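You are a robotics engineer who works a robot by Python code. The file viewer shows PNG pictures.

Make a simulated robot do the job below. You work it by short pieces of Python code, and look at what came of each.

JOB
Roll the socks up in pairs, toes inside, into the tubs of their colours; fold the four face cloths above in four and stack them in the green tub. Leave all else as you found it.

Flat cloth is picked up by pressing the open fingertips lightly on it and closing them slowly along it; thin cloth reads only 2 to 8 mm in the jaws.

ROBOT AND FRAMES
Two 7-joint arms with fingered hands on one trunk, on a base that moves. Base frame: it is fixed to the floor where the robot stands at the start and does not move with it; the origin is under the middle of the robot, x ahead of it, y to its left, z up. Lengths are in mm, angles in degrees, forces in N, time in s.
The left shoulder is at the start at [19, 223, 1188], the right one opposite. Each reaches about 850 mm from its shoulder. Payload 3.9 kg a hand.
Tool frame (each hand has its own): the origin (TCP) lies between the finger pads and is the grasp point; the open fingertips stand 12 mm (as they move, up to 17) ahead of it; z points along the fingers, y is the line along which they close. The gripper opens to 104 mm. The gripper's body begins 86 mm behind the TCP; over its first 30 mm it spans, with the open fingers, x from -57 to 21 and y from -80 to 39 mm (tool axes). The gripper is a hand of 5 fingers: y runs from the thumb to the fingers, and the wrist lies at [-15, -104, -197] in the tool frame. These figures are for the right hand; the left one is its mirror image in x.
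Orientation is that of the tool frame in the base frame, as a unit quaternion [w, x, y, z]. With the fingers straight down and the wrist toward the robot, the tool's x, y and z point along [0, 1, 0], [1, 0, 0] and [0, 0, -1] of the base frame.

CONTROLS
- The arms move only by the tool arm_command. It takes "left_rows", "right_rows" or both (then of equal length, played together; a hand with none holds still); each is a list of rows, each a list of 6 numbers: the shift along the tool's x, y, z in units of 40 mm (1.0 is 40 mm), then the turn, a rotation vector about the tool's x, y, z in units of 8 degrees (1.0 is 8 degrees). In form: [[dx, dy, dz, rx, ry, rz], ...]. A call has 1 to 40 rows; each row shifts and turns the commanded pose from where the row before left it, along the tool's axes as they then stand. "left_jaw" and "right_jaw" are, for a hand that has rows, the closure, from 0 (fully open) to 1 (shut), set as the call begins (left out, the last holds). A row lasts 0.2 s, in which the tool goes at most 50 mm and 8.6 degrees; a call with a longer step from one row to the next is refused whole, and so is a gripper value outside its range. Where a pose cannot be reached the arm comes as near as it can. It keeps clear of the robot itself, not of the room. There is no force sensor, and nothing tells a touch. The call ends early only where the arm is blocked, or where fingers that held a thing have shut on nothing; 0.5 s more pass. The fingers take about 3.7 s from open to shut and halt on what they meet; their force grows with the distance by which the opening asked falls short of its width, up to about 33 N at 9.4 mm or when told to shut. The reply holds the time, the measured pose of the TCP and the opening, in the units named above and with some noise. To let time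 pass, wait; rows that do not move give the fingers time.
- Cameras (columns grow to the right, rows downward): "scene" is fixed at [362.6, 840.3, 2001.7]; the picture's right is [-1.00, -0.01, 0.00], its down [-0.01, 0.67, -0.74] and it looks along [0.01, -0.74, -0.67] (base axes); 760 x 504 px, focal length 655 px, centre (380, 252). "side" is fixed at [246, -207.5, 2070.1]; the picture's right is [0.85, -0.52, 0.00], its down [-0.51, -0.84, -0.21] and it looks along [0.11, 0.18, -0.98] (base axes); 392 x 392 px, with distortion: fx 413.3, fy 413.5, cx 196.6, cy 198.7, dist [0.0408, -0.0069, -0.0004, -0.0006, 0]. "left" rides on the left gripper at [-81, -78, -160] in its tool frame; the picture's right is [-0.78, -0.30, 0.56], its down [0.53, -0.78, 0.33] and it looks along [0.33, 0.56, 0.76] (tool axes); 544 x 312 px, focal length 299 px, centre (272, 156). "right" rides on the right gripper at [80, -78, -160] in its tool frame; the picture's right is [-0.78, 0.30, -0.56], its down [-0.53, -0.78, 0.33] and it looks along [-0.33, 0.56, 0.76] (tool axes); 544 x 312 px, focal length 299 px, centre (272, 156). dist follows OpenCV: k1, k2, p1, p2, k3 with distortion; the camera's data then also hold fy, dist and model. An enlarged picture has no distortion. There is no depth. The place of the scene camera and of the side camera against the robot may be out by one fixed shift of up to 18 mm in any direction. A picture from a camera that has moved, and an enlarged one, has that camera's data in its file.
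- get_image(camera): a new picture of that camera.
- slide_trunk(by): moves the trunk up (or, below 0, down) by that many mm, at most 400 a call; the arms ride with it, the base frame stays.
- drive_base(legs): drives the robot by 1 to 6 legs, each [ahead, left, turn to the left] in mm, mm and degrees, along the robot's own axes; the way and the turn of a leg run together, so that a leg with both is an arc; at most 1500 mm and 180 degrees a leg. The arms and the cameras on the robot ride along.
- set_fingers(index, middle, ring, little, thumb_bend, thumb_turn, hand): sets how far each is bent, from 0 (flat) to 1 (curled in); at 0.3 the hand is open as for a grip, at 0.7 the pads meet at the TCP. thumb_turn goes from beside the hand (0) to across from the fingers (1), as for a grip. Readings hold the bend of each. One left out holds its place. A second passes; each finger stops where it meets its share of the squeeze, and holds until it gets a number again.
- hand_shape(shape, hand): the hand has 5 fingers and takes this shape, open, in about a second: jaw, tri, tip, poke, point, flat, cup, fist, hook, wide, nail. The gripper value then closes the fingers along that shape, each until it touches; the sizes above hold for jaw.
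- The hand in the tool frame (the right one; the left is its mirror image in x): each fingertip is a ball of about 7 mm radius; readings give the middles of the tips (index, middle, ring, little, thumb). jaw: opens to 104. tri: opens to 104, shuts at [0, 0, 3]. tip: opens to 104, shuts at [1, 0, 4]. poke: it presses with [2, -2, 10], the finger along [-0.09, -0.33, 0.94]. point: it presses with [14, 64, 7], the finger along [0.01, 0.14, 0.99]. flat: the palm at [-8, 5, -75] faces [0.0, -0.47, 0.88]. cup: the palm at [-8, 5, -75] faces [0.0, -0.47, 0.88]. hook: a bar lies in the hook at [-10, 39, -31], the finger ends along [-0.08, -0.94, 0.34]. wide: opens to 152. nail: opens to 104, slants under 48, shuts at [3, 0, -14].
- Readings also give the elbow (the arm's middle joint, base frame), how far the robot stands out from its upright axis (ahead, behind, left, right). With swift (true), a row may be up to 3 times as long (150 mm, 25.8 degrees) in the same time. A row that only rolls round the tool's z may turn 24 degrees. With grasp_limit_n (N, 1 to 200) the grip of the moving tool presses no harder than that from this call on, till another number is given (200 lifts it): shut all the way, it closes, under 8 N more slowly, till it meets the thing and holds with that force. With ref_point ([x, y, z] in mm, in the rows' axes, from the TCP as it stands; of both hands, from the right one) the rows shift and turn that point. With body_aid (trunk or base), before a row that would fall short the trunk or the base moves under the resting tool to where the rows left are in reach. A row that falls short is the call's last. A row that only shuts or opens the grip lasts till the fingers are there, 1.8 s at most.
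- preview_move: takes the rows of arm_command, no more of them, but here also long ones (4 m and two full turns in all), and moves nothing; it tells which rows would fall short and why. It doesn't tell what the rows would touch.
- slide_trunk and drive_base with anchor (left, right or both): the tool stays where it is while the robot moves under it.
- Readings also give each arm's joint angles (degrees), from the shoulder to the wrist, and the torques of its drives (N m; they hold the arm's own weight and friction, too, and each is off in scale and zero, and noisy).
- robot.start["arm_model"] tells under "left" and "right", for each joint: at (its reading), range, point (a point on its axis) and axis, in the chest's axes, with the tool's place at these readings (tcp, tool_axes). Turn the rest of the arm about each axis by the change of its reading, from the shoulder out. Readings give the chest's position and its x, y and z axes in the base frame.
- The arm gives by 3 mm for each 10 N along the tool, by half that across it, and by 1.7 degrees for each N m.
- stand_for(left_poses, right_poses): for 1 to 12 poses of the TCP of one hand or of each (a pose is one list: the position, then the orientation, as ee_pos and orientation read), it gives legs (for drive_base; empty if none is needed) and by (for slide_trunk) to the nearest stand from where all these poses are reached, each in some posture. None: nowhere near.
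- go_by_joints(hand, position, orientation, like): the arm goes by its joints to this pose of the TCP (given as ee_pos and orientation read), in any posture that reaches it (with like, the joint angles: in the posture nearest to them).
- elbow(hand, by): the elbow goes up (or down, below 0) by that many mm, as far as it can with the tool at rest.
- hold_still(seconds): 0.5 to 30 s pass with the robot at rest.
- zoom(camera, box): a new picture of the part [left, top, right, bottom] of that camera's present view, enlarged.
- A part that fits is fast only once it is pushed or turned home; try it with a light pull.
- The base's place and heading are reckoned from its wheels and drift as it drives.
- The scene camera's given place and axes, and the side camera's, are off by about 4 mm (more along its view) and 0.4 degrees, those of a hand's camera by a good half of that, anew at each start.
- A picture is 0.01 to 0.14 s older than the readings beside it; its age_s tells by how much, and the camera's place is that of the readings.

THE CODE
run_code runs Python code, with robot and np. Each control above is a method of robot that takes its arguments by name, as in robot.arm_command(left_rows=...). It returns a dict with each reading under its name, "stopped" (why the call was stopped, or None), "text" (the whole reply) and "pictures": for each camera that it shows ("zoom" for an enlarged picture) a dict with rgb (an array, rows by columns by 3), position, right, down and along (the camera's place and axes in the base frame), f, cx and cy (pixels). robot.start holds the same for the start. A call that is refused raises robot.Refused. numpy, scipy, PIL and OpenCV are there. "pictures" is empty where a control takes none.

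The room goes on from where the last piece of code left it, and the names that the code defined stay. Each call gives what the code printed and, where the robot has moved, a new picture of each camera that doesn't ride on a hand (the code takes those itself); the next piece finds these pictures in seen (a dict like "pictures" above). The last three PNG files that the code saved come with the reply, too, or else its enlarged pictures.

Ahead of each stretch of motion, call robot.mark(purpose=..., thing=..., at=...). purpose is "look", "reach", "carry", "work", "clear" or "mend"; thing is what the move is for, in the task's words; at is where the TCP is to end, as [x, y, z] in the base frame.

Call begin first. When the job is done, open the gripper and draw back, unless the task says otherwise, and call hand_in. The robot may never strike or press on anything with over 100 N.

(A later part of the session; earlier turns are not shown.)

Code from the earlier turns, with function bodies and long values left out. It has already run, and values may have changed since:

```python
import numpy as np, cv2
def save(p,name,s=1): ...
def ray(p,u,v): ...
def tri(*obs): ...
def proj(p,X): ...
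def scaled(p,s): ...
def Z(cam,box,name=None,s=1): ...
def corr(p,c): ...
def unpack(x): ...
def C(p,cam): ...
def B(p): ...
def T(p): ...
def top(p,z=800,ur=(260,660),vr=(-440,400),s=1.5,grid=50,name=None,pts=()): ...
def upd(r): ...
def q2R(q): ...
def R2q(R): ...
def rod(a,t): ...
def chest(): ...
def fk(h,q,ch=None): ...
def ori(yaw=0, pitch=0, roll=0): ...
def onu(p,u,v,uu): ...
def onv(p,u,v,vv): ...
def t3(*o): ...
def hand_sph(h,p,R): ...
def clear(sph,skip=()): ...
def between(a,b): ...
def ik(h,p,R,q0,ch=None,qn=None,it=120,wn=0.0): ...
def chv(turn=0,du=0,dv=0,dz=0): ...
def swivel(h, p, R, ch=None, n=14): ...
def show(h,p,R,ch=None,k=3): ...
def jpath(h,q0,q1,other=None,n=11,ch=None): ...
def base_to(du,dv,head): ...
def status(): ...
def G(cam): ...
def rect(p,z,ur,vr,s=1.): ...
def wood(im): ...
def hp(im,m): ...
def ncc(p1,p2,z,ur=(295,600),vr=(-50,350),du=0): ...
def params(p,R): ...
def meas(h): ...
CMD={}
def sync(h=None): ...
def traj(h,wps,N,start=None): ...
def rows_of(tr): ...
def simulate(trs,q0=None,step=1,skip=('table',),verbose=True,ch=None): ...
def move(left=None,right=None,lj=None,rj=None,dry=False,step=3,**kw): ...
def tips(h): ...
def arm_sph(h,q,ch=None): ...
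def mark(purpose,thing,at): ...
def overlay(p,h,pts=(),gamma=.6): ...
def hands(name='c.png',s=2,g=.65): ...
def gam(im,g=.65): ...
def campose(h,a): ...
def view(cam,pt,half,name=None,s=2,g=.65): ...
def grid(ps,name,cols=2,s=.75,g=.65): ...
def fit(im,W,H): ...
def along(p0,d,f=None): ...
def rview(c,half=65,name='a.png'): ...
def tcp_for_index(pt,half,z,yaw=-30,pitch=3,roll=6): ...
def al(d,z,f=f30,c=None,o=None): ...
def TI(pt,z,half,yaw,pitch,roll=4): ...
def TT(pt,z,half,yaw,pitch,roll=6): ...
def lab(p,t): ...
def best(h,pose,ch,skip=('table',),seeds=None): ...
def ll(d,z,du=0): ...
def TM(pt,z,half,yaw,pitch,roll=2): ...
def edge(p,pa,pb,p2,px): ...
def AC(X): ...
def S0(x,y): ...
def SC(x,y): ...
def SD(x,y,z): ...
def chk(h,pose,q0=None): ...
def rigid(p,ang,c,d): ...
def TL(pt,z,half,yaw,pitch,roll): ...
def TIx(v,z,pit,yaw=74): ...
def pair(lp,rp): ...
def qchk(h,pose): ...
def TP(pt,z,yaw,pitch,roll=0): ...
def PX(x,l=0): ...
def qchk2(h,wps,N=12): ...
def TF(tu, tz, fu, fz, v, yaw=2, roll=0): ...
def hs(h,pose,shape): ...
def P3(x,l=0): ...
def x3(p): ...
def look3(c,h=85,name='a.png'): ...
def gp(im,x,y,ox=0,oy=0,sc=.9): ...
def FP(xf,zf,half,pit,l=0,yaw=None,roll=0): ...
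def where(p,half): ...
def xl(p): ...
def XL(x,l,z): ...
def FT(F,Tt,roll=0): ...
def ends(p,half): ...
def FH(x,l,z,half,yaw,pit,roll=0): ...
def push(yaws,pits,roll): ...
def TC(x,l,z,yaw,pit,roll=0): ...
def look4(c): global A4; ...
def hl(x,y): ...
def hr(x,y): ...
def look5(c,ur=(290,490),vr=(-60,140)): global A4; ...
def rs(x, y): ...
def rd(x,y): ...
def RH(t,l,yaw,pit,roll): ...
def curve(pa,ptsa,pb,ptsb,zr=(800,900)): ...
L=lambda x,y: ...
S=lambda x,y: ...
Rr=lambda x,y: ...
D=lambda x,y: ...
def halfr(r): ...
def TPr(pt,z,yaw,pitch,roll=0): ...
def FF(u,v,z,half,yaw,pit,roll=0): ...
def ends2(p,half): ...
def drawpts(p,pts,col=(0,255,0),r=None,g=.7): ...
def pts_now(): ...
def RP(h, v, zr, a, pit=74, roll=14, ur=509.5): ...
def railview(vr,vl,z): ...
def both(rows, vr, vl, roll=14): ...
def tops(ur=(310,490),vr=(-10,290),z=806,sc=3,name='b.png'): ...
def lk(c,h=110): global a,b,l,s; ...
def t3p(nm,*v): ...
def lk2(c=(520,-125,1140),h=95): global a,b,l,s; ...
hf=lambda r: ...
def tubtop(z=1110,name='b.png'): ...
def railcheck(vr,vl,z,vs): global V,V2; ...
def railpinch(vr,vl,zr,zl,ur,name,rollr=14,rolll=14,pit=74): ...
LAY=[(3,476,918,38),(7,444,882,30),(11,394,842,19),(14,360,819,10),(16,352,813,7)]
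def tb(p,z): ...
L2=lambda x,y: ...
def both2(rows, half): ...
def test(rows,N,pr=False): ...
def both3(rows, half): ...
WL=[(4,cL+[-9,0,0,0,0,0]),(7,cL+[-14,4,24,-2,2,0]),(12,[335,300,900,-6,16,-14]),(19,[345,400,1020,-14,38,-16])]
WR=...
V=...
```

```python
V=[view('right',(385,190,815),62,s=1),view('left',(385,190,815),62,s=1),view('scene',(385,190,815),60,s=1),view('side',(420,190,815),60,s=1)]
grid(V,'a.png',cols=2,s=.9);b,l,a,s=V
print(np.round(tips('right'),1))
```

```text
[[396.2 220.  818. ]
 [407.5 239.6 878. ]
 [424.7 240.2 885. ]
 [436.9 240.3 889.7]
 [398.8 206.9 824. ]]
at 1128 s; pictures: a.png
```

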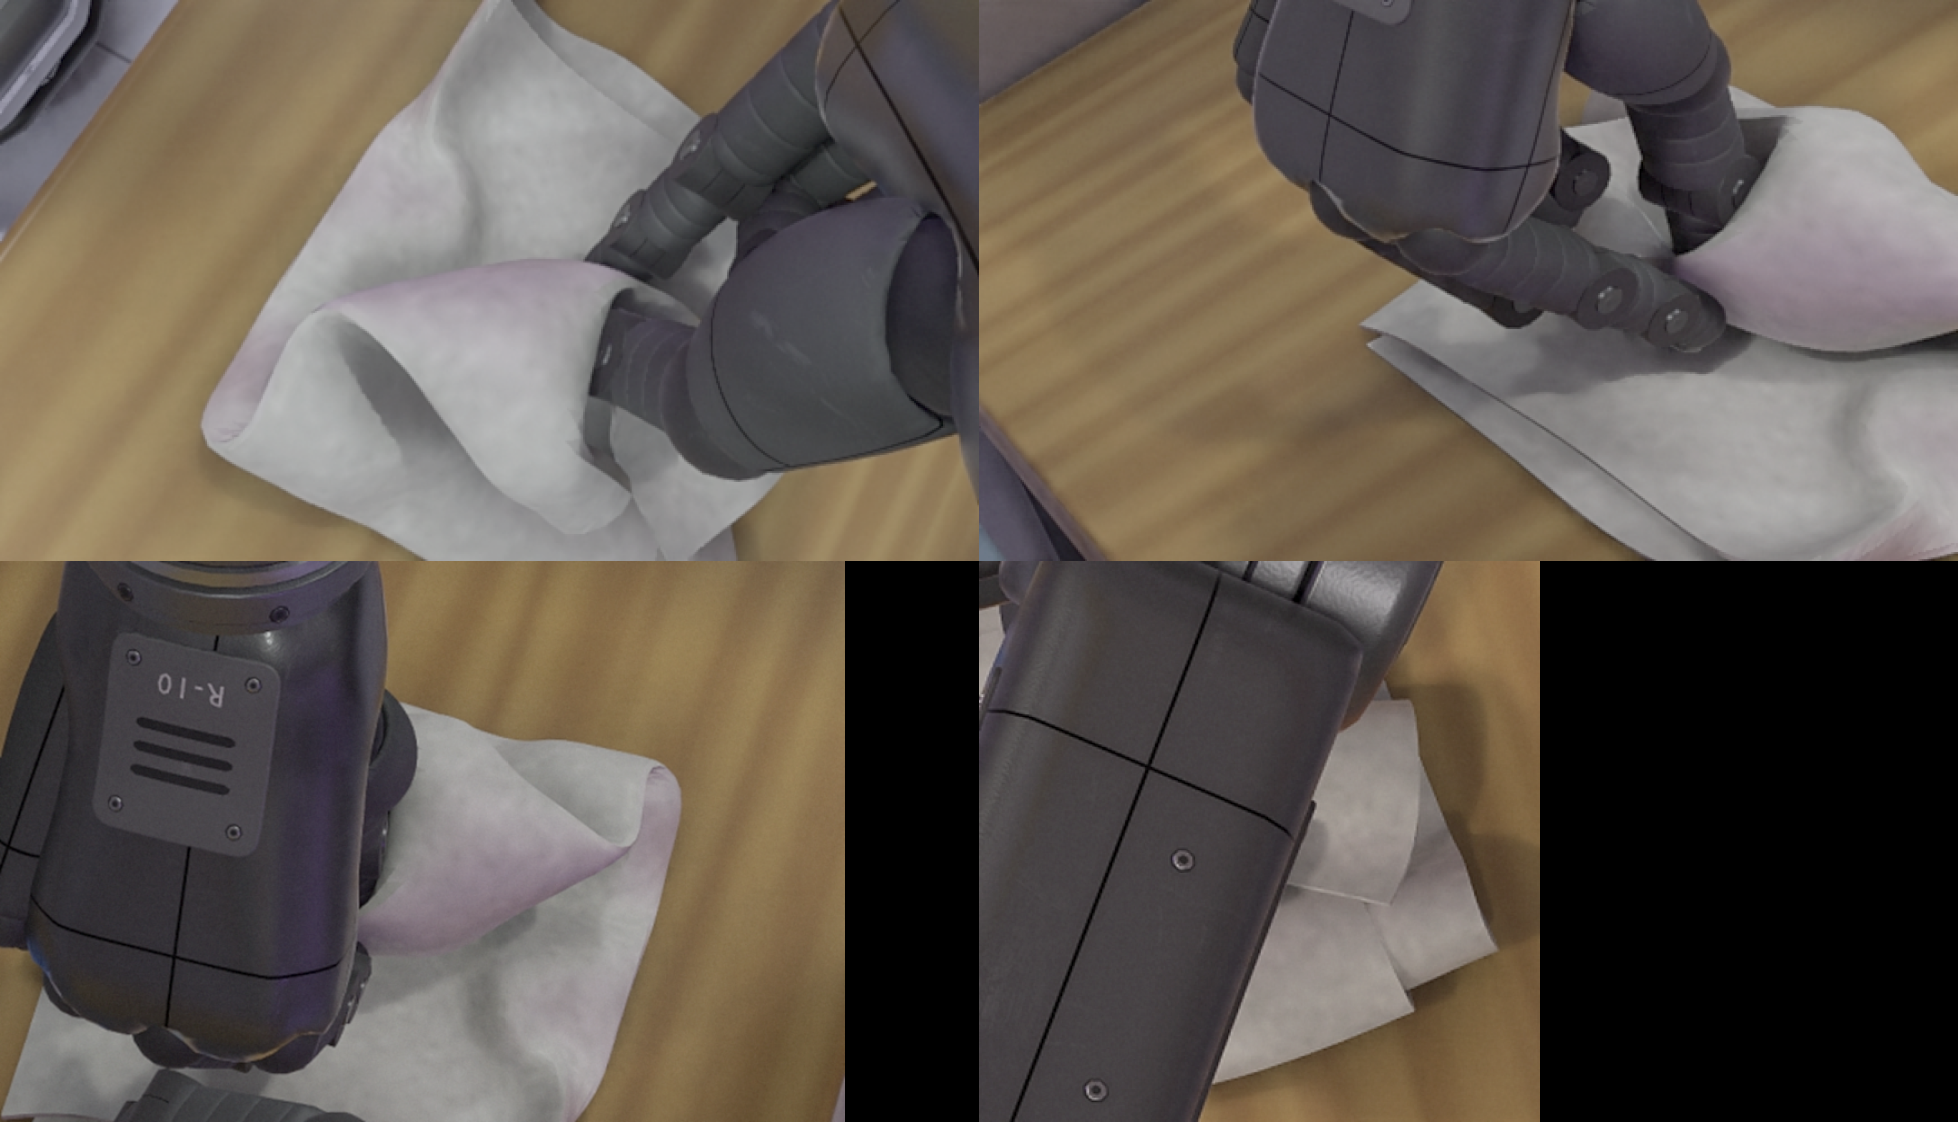

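```python
W=[(3,TT((398.5,208),824,13,90,-14,0)),(6,TT((397,211),824,22,90,-2,0)),(9,TT((394,217),824,30,90,10,0)),(13,TT((388,228),824,31,90,16,0))]
print(np.round([w[1] for w in W],1))
move(right=W,dry=True);
```

```text
[[398.5 221.4 824.   90.  -14.    0. ]
 [397.  233.1 826.4  90.   -2.    0. ]
 [394.  246.  832.4  90.   10.    0. ]
 [388.  256.9 835.6  90.   16.    0. ]]
max step 5.2 4.4
 0 r [ 80   0 -98  54  95 -64 -38] e0 [(80, 'lrail2', 'wrist'), (85, 'ltable', 'lit')] | (159, 'fm', 'wrist')
 3 r [ 78   5 -95  58  96 -59 -41] e0 [(83, 'lrail2', 'wrist'), (89, 'ltable', 'fm')] | (184, 'fm', 'heel')
 6 r [ 73  10 -89  62 100 -53 -47] e0 [(86, 'ltable', 'fm'), (94, 'lrail2', 'wrist')] | (199, 'fm', 'heel')
 9 r [ 68  13 -83  64 106 -48 -56] e0 [(86, 'ltable', 'fm'), (94, 'tray', 'fm')] | (198, 'thm', 'kn')
12 r [ 65  14 -79  65 109 -46 -60] e0 [(85, 'ltable', 'fm'), (88, 'tray', 'fm')] | (189, 'thm', 'fm')
13 r [ 65  14 -79  66 109 -46 -61] e0 [(84, 'ltable', 'fm'), (88, 'tray', 'fm')] | (188, 'thm', 'fm')
every row is in reach
right fingertips at the last pose, as now bent (base frame): [[440.0, 149.0, 832.0], [445.0, 124.0, 892.0], [461.0, 116.0, 897.0], [472.0, 110.0, 901.0], [439.0, 134.0, 829.0]]
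at 1128 s; pictures: scene, side
```

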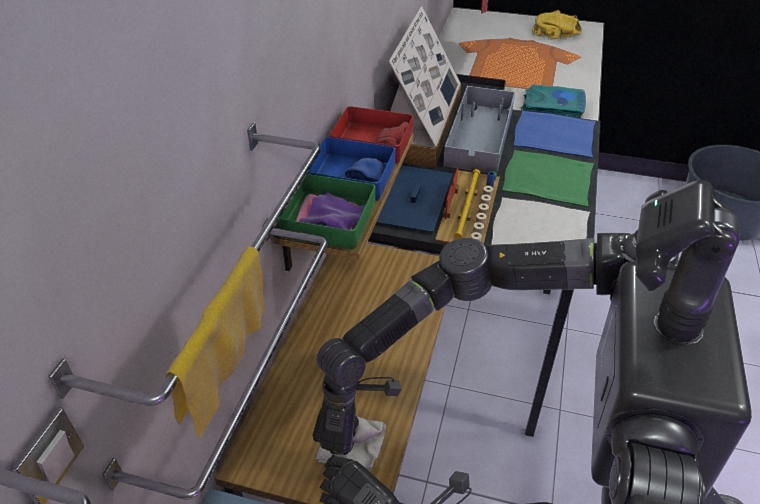

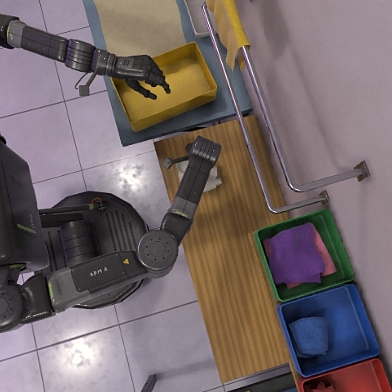

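```python
mark('work','white face cloth',W[-1][1])
r=move(right=W,rj=0.54)
def lkt(c=(395,205,815),h=85):
    global a,s,l,b,V
    V=[view('scene',c,h,s=1),view('side',c,h+15,s=1),view('left',c,h,s=1),view('right',c,h,s=1)]
    grid(V,'a.png',cols=2,s=.9);a,s,l,b=V
lkt();print(np.round(tips('right')[[0,4]],1))
```

```text
right at [3.882e+02 2.565e+02 8.353e+02 9.000e+01 1.570e+01 3.000e-01] off [ 0.2 -0.4 -0.3 -0.  -0.3  0.3] gap 47.0 elb [ 198. -118. 1045.]
[[388.4 287.7 840.4]
 [388.2 226.2 824.6]]
at 1131 s; pictures: scene, side, a.png
```

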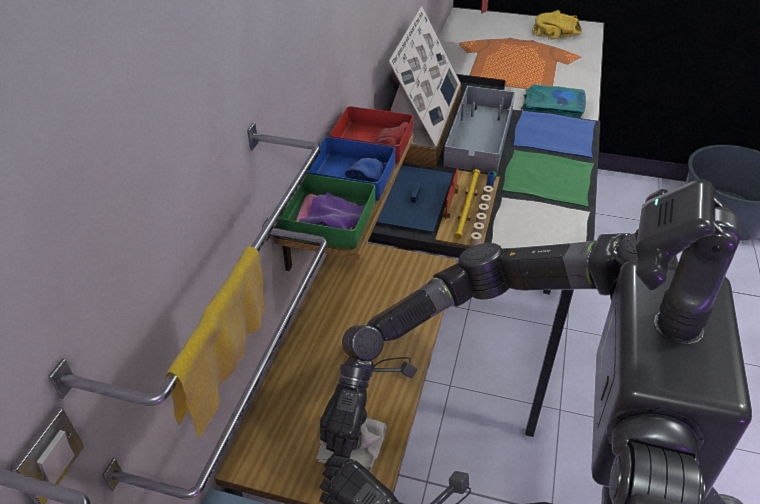

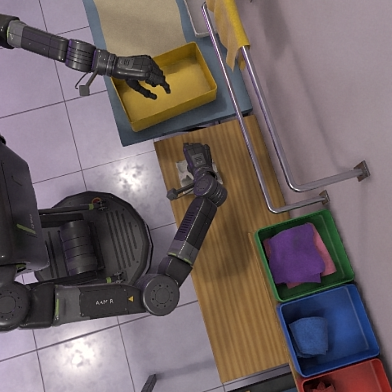

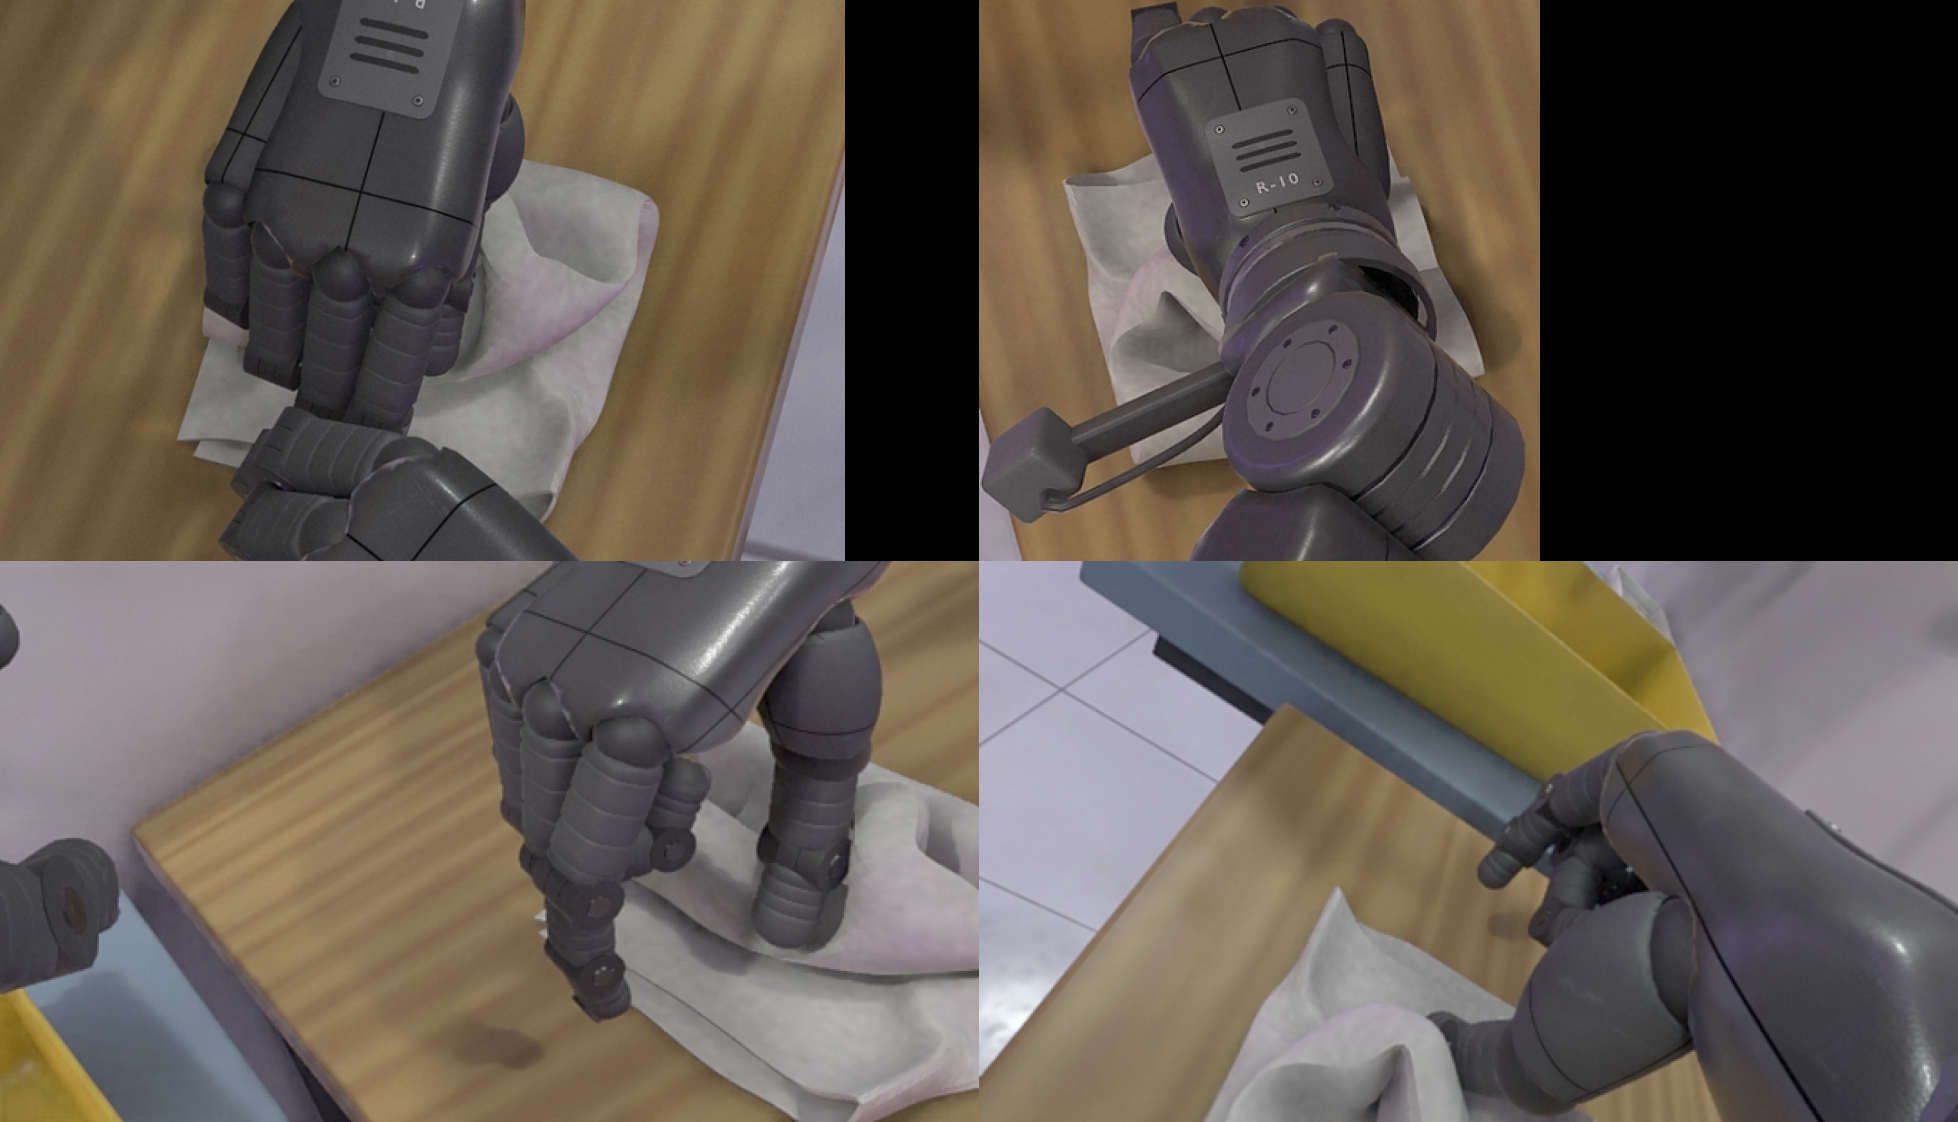

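```python
V=[view('scene',(385,185,820),55,s=1),view('side',(400,190,820),80,s=1),view('left',(400,185,820),65,s=1),view('right',(385,195,820),50,s=1)]
grid(V,'a.png',cols=2,s=.9);a,s,l,b=V
tops(ur=(320,480),vr=(120,280),z=820,sc=5)
```

```text
at 1131 s; pictures: a.png, b.png
```

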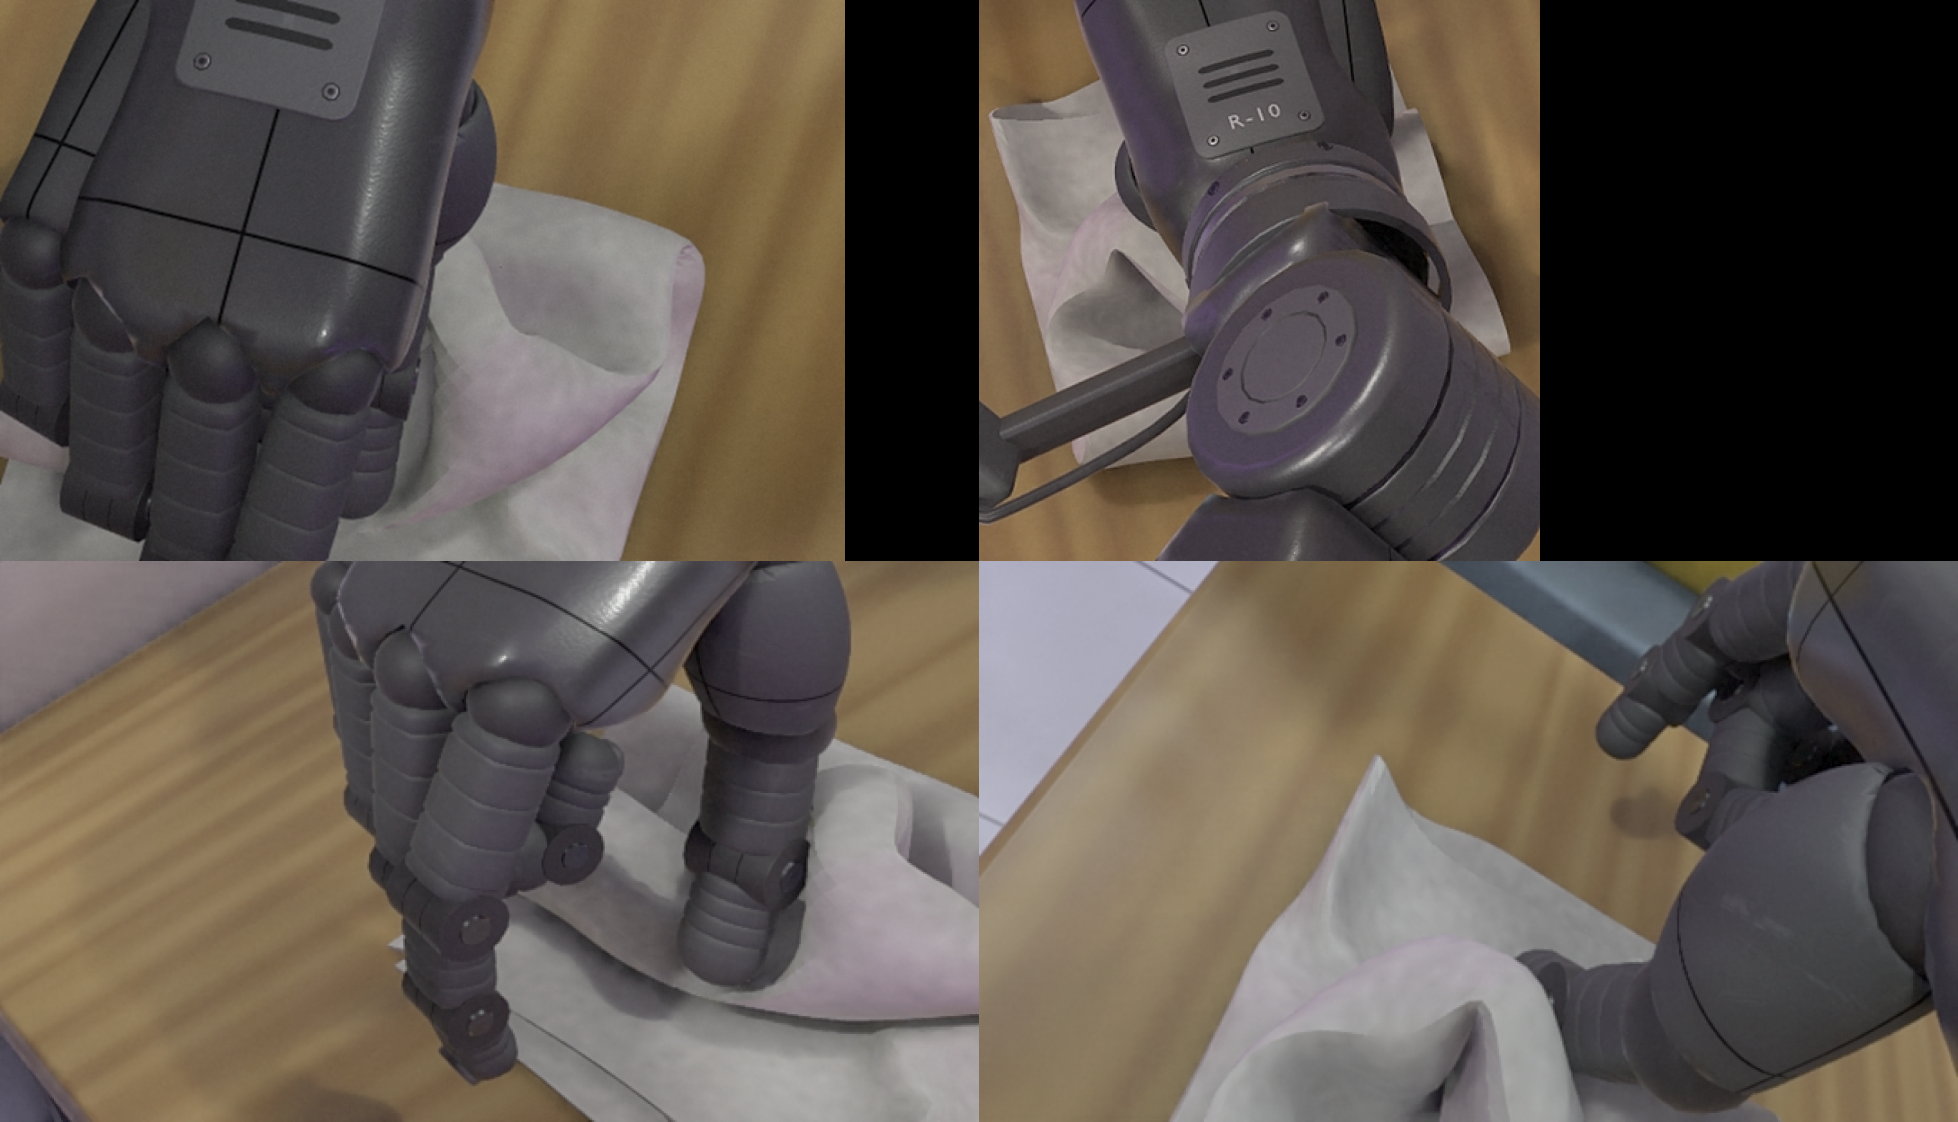

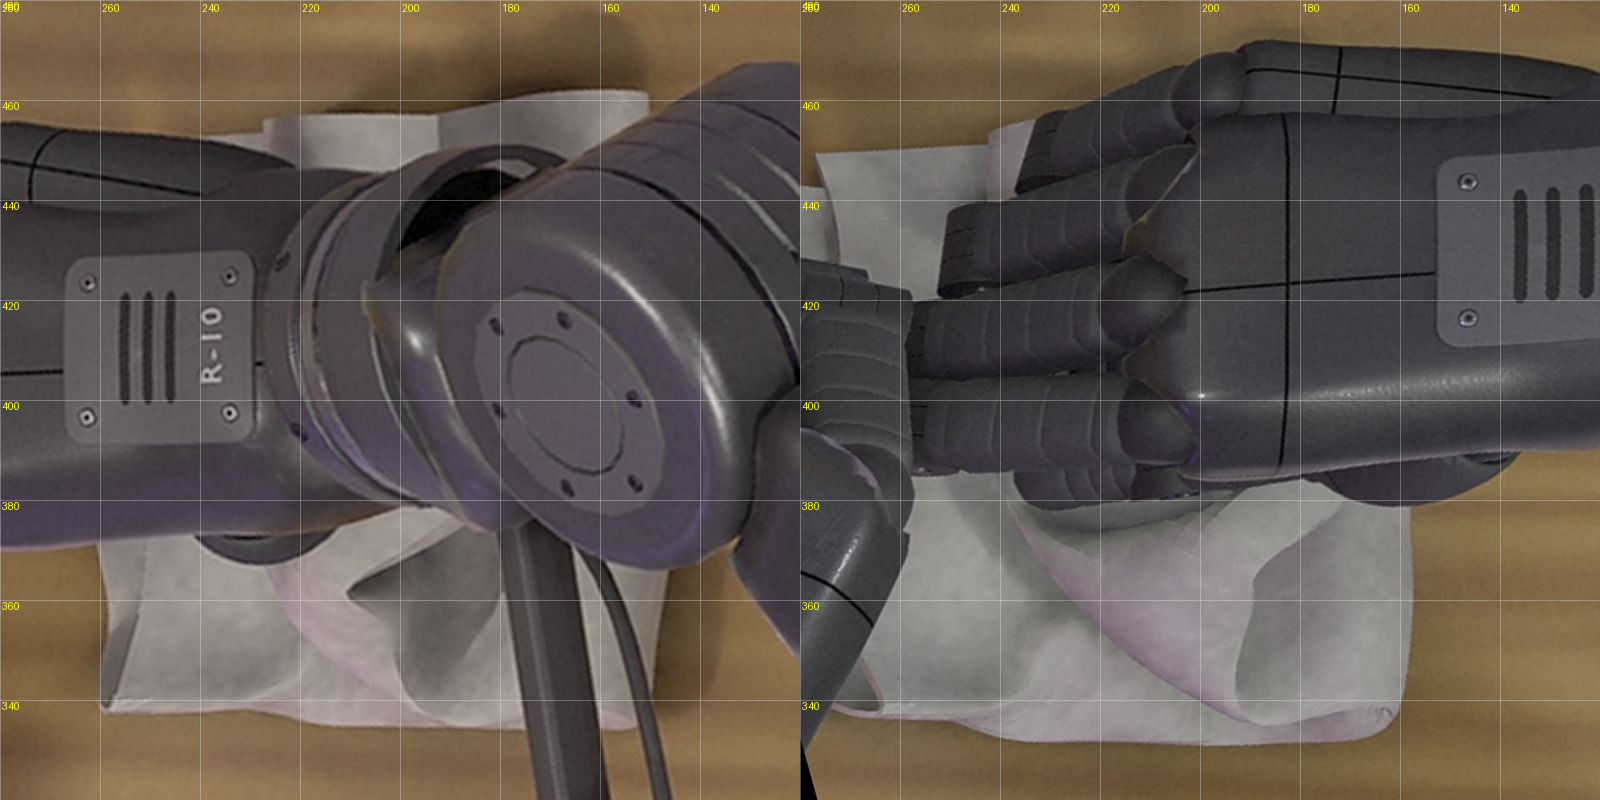

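```python
t3p('apex',S(520,332),D(1115,250),L(905,852),Rr(1478,1002))
t3p('apex hand',L(905,852),Rr(1478,1002))
t3p('kink',S(658,372),D(1052,325),Rr(1222,1075))
t3p('dcorner',S(695,250),D(1085,462))
t3p('top',S(470,245),L(880,772))
t3p('top2',S(470,245),D(1185,320))
p=G('right');save(cv2.resize(gam(C(p,'right')['rgb'],.65),None,fx=3,fy=3,interpolation=cv2.INTER_CUBIC),'c.png')
```

```text
apex [361. 203. 850.] [4.9, 1.6, 2.5, 3.7]
apex hand [364. 201. 852.] [0.8, 0.8]
kink [338. 191. 821.] [2.2, 2.8, 3.2]
dcorner [337. 156. 810.] [0.7, 0.7]
top [370. 198. 865.] [2.4, 2.4]
top2 [375. 182. 834.] [1.1, 1.1]
at 1131 s; pictures: c.png
```

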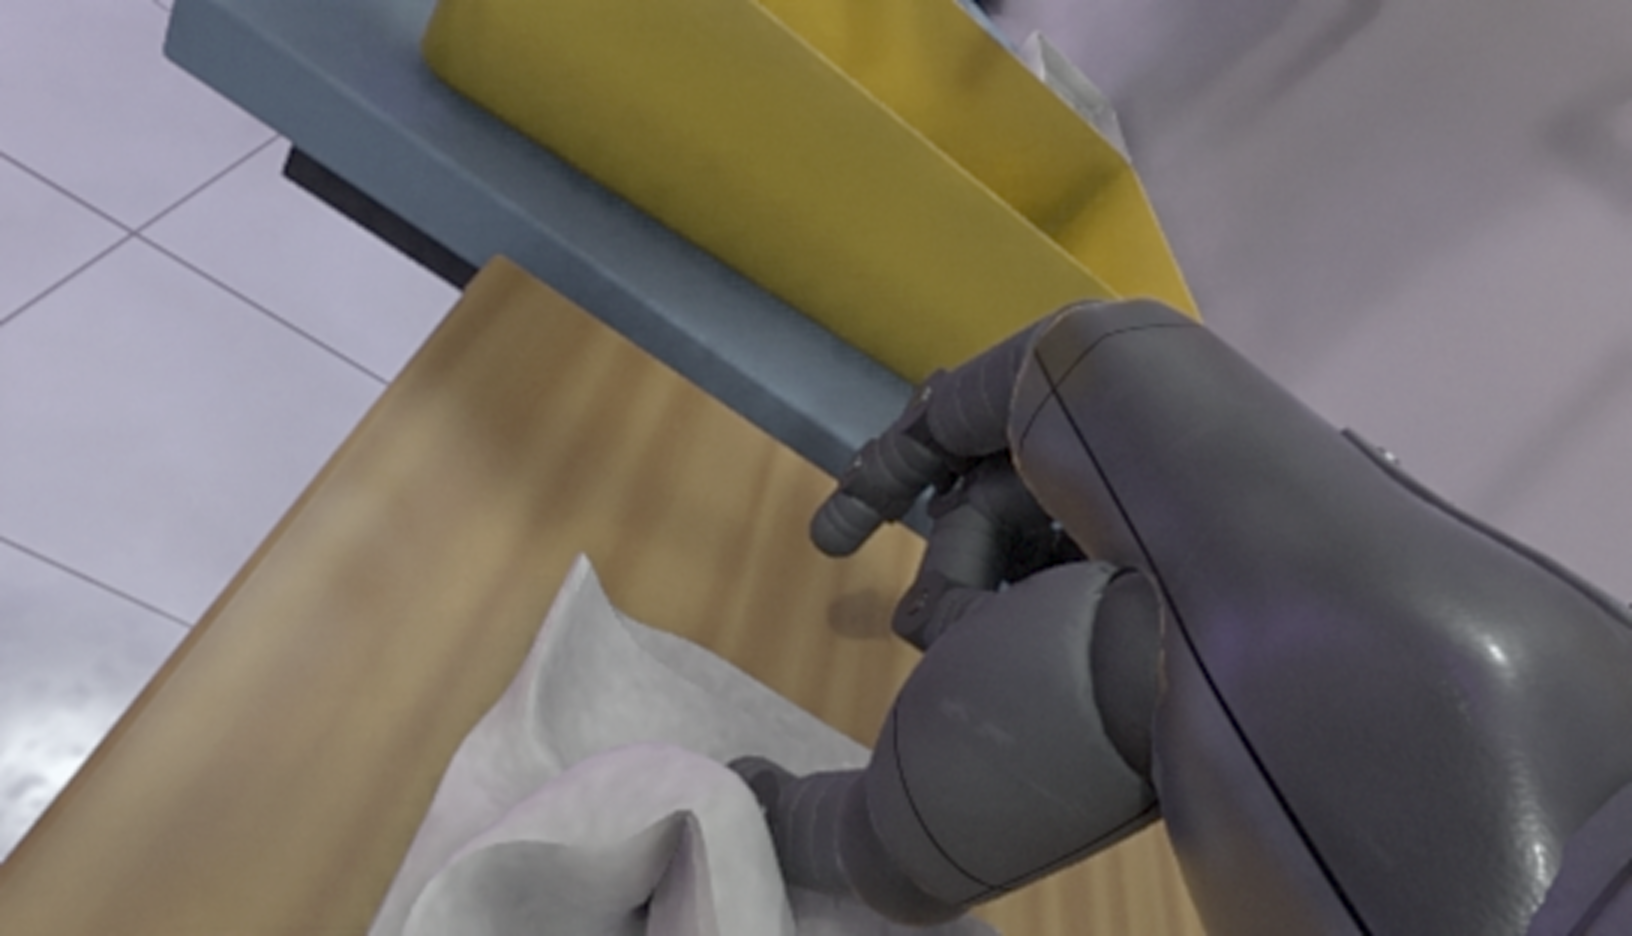

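```python
W=[(3,TT((390,227),850,31,90,19,0)),(6,TT((388,205),870,31,90,23,0)),(10,TT((375,165),862,31,90,27,0)),(12,TT((371,158),848,31,90,28,0))]
trs=move(right=W,dry=True)
```

```text
max step 12.6 1.4
 0 r [ 64  14 -79  65 109 -47 -61] e0 [(84, 'ltable', 'fm'), (88, 'tray', 'fm')] | (188, 'thm', 'fm')
 3 r [ 65  16 -76  68 111 -47 -61] e0 [(92, 'tray', 'fm'), (93, 'shelf', 'fore')] | (175, 'thm', 'fm')
 6 r [ 63  21 -73  73 114 -48 -63] e0 [(72, 'shelf', 'fore'), (87, 'tubs', 'fore')] | (177, 'fm', 'fm')
 9 r [ 59  27 -70  77 117 -49 -68] e0 [(58, 'shelf', 'wrist'), (77, 'tubs', 'wrist')] | (205, 'fm', 'fm')
12 r [ 56  29 -68  77 120 -49 -73] e0 [(68, 'shelf', 'wrist'), (88, 'tubs', 'wrist')] | (227, 'fm', 'fm')
every row is in reach
right fingertips at the last pose, as now bent (base frame): [[414.0, 106.0, 876.0], [408.0, 51.0, 905.0], [422.0, 41.0, 911.0], [432.0, 34.0, 916.0], [399.0, 52.0, 848.0]]
at 1131 s; pictures: scene, side
```

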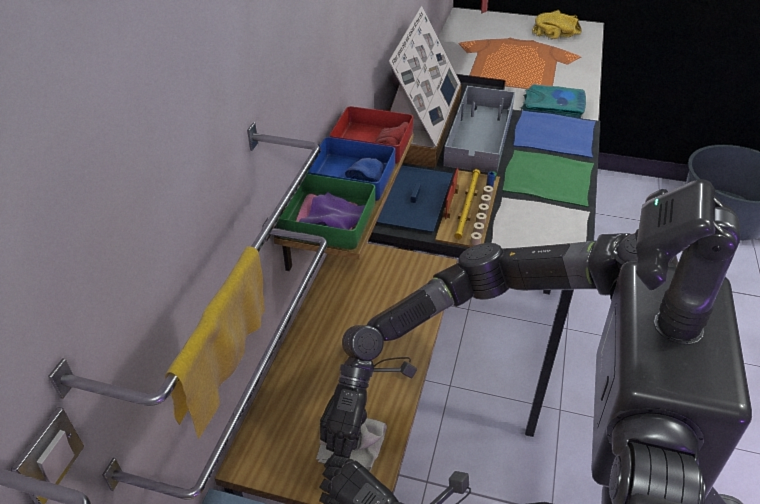

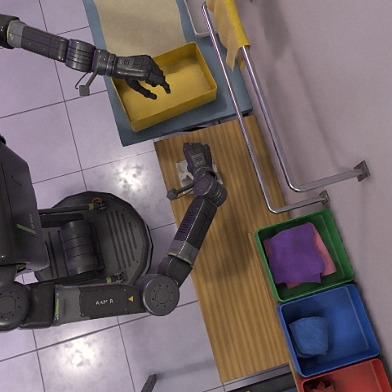

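```python
mark('work','white face cloth',W[-1][1])
r=move(right=W)
lkt((390,200,820),80);print(np.round(tips('right')[[0,4]],1))
tops(ur=(320,480),vr=(120,280),z=815,sc=5)
```

```text
right at [3.715e+02 1.821e+02 8.655e+02 9.000e+01 2.770e+01 2.000e-01] off [ 0.5 -1.8  0.1 -0.  -0.3  0.2] gap 47.0 elb [ 158. -199. 1025.]
[[371.7 211.5 877. ]
 [371.6 154.6 848.7]]
at 1135 s; pictures: scene, side, a.png, b.png
```

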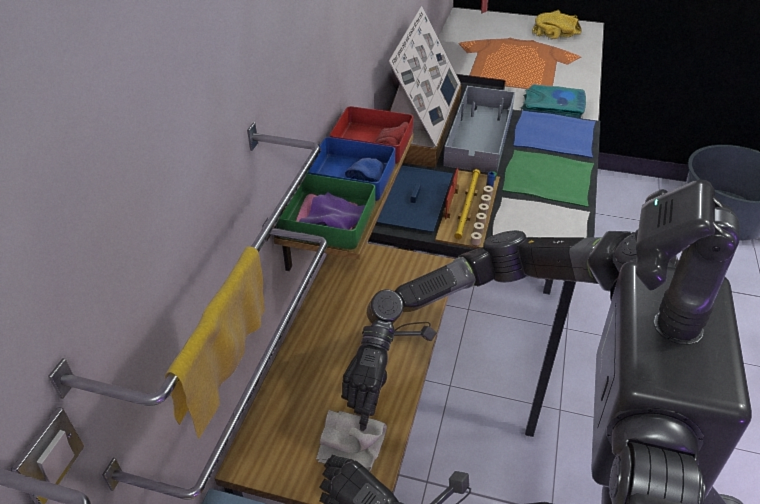

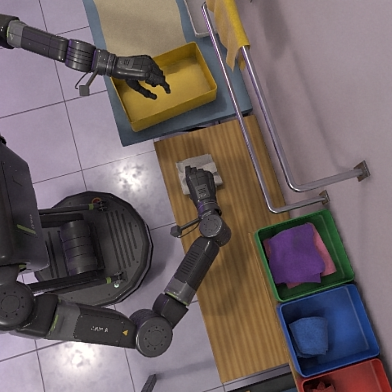

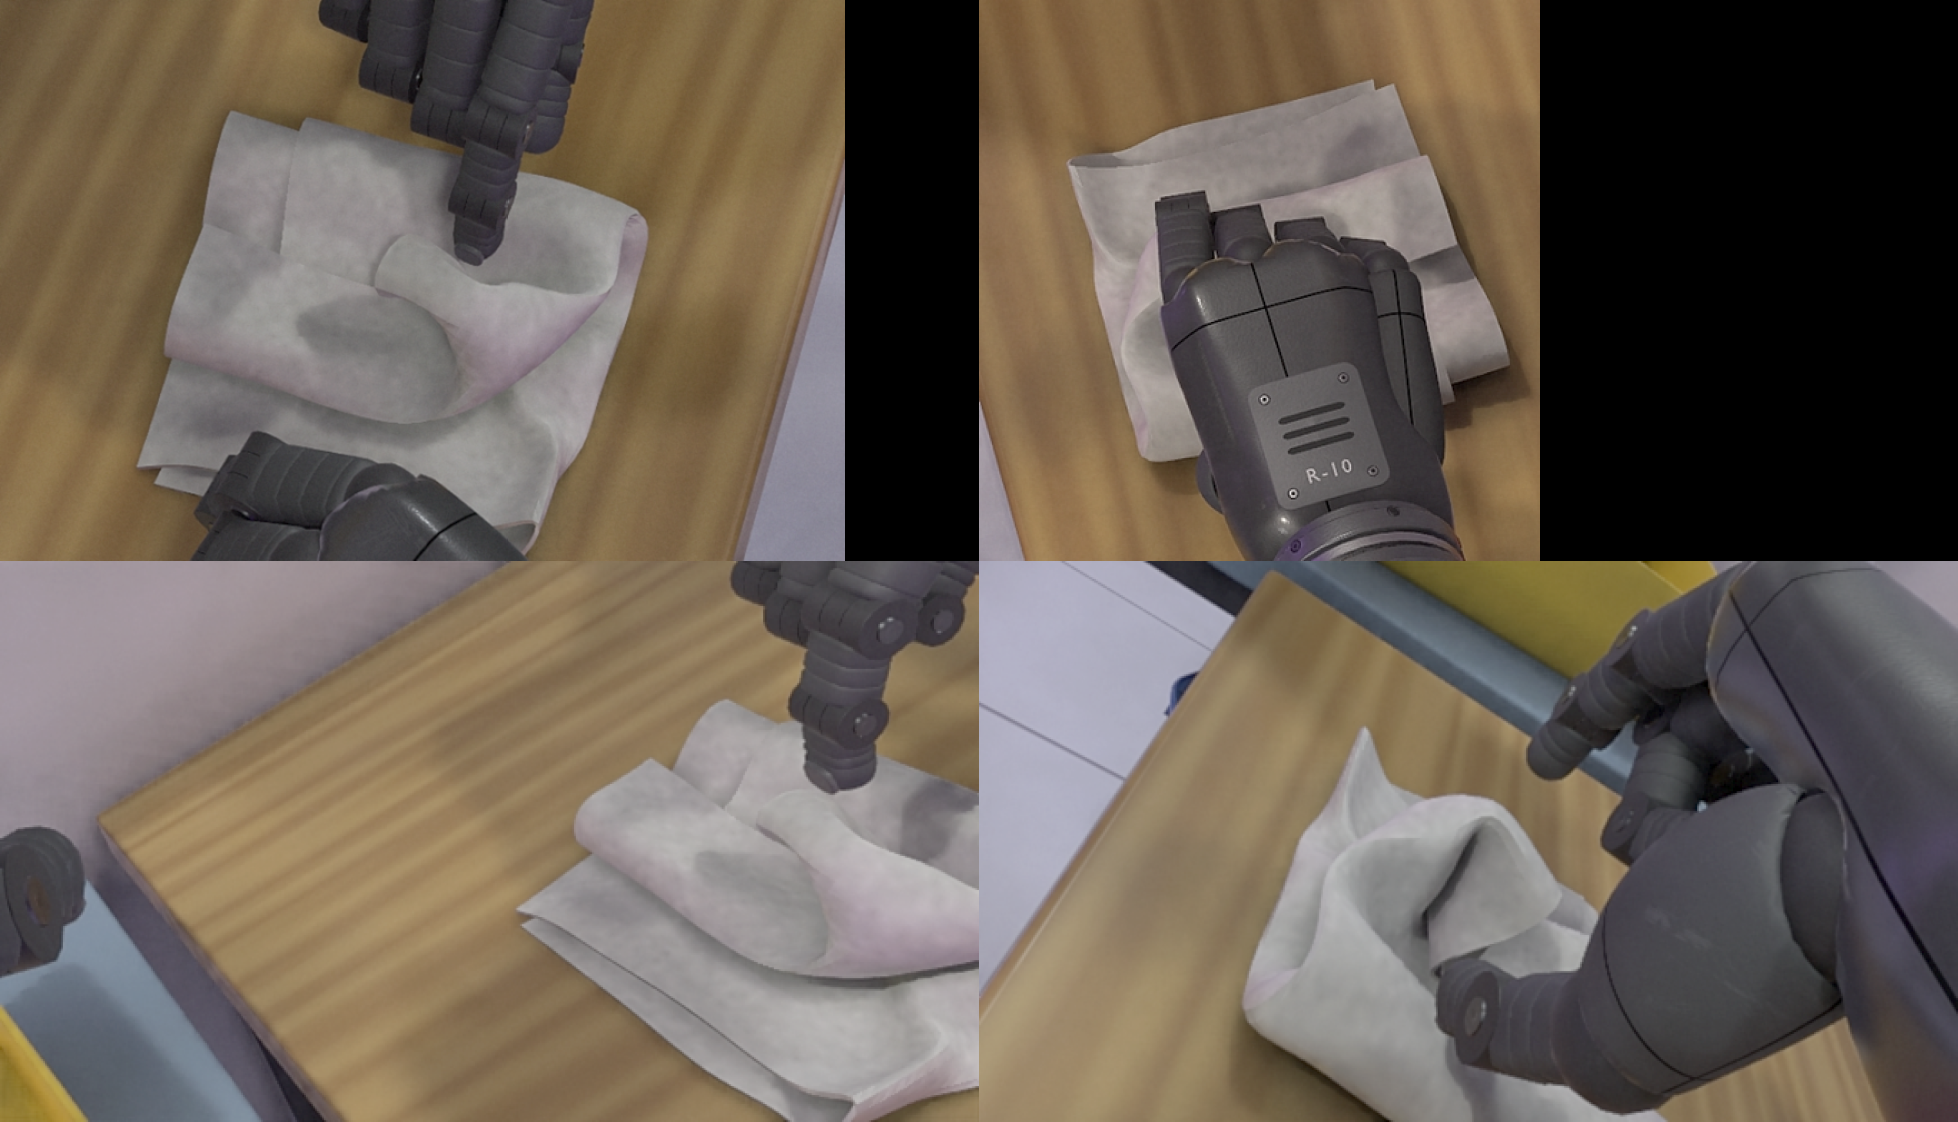

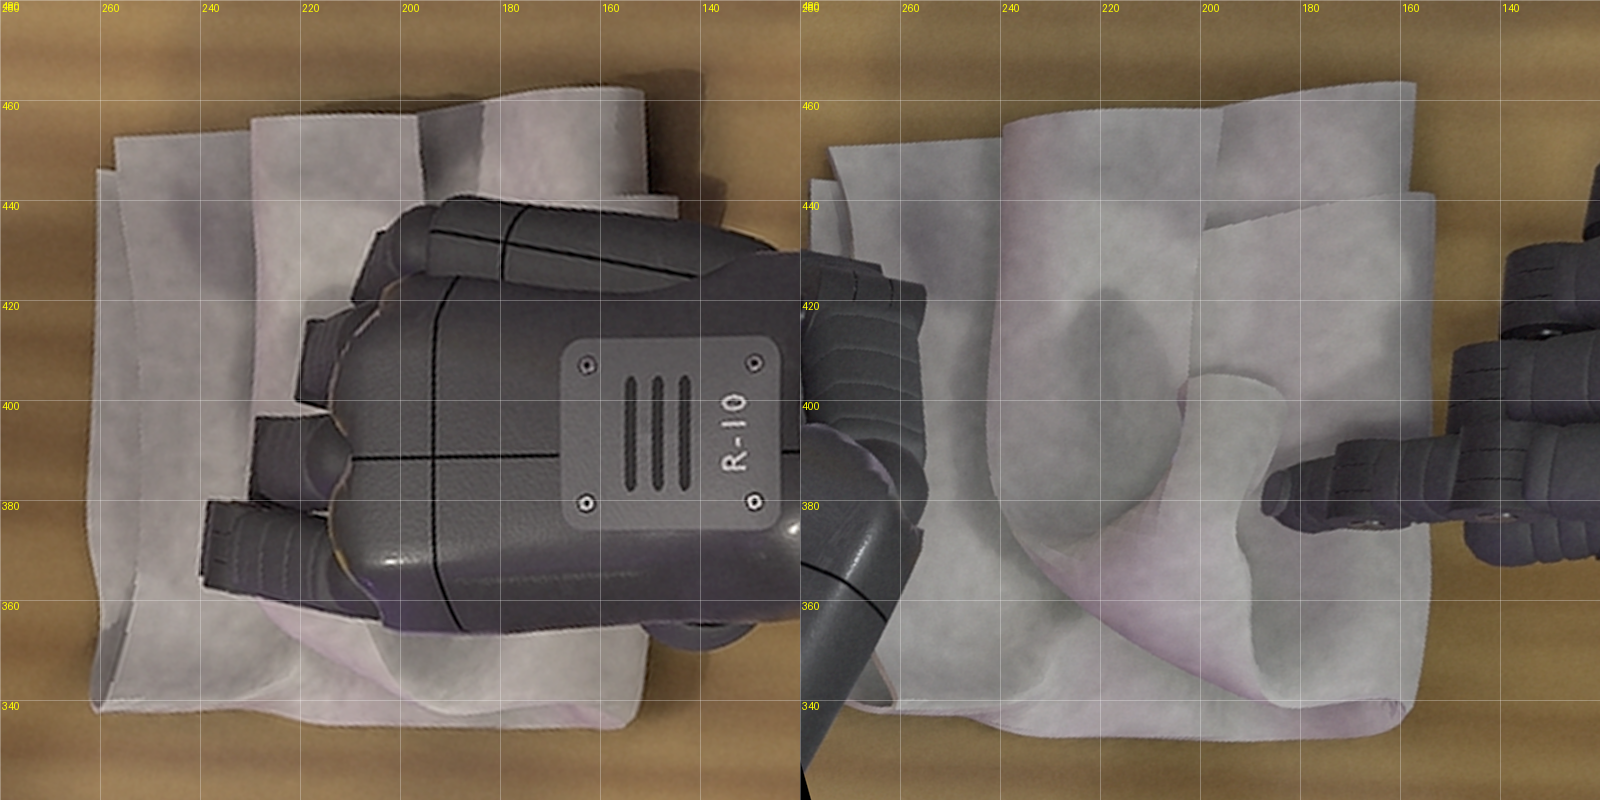

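```python
W=[(3,TT((372,166),832,31,90,27,0)),(5,TT((373,180),825,31,90,26,0)),(9,TT((374,210),825,31,90,23,0)),(14,TT((375,243),835,31,90,20,0))]
trs=move(right=W,dry=True,step=7)
mark('work','white face cloth',W[-1][1])
r=move(right=W)
lkt((390,220,820),85);print(np.round(tips('right')[[0,4]],1))
```

```text
max step 9.2 0.8
 0 r [ 57  29 -69  77 120 -49 -73] e0 [(68, 'shelf', 'wrist'), (88, 'tubs', 'wrist')] | (227, 'fm', 'fm')
 7 r [ 58  22 -73  72 116 -46 -70] e0 [(100, 'shelf', 'fore'), (118, 'tubs', 'fore')] | (206, 'thm', 'fm')
14 r [ 64  15 -78  69 111 -43 -60] e0 [(77, 'tray', 'fm'), (84, 'ltable', 'fm')] | (165, 'thm', 'fm')
every row is in reach
right fingertips at the last pose, as now bent (base frame): [[442.0, 190.0, 855.0], [436.0, 140.0, 891.0], [451.0, 130.0, 898.0], [461.0, 124.0, 903.0], [426.0, 133.0, 835.0]]
right at [3.758e+02 2.697e+02 8.484e+02 9.000e+01 1.970e+01 1.000e-01] off [ 0.8 -1.3 -0.2 -0.  -0.3  0.1] gap 47.0 elb [ 195. -125. 1041.]
[[376.  300.5 855.7]
 [375.9 240.2 835.6]]
at 1138 s; pictures: scene, side, a.png
```

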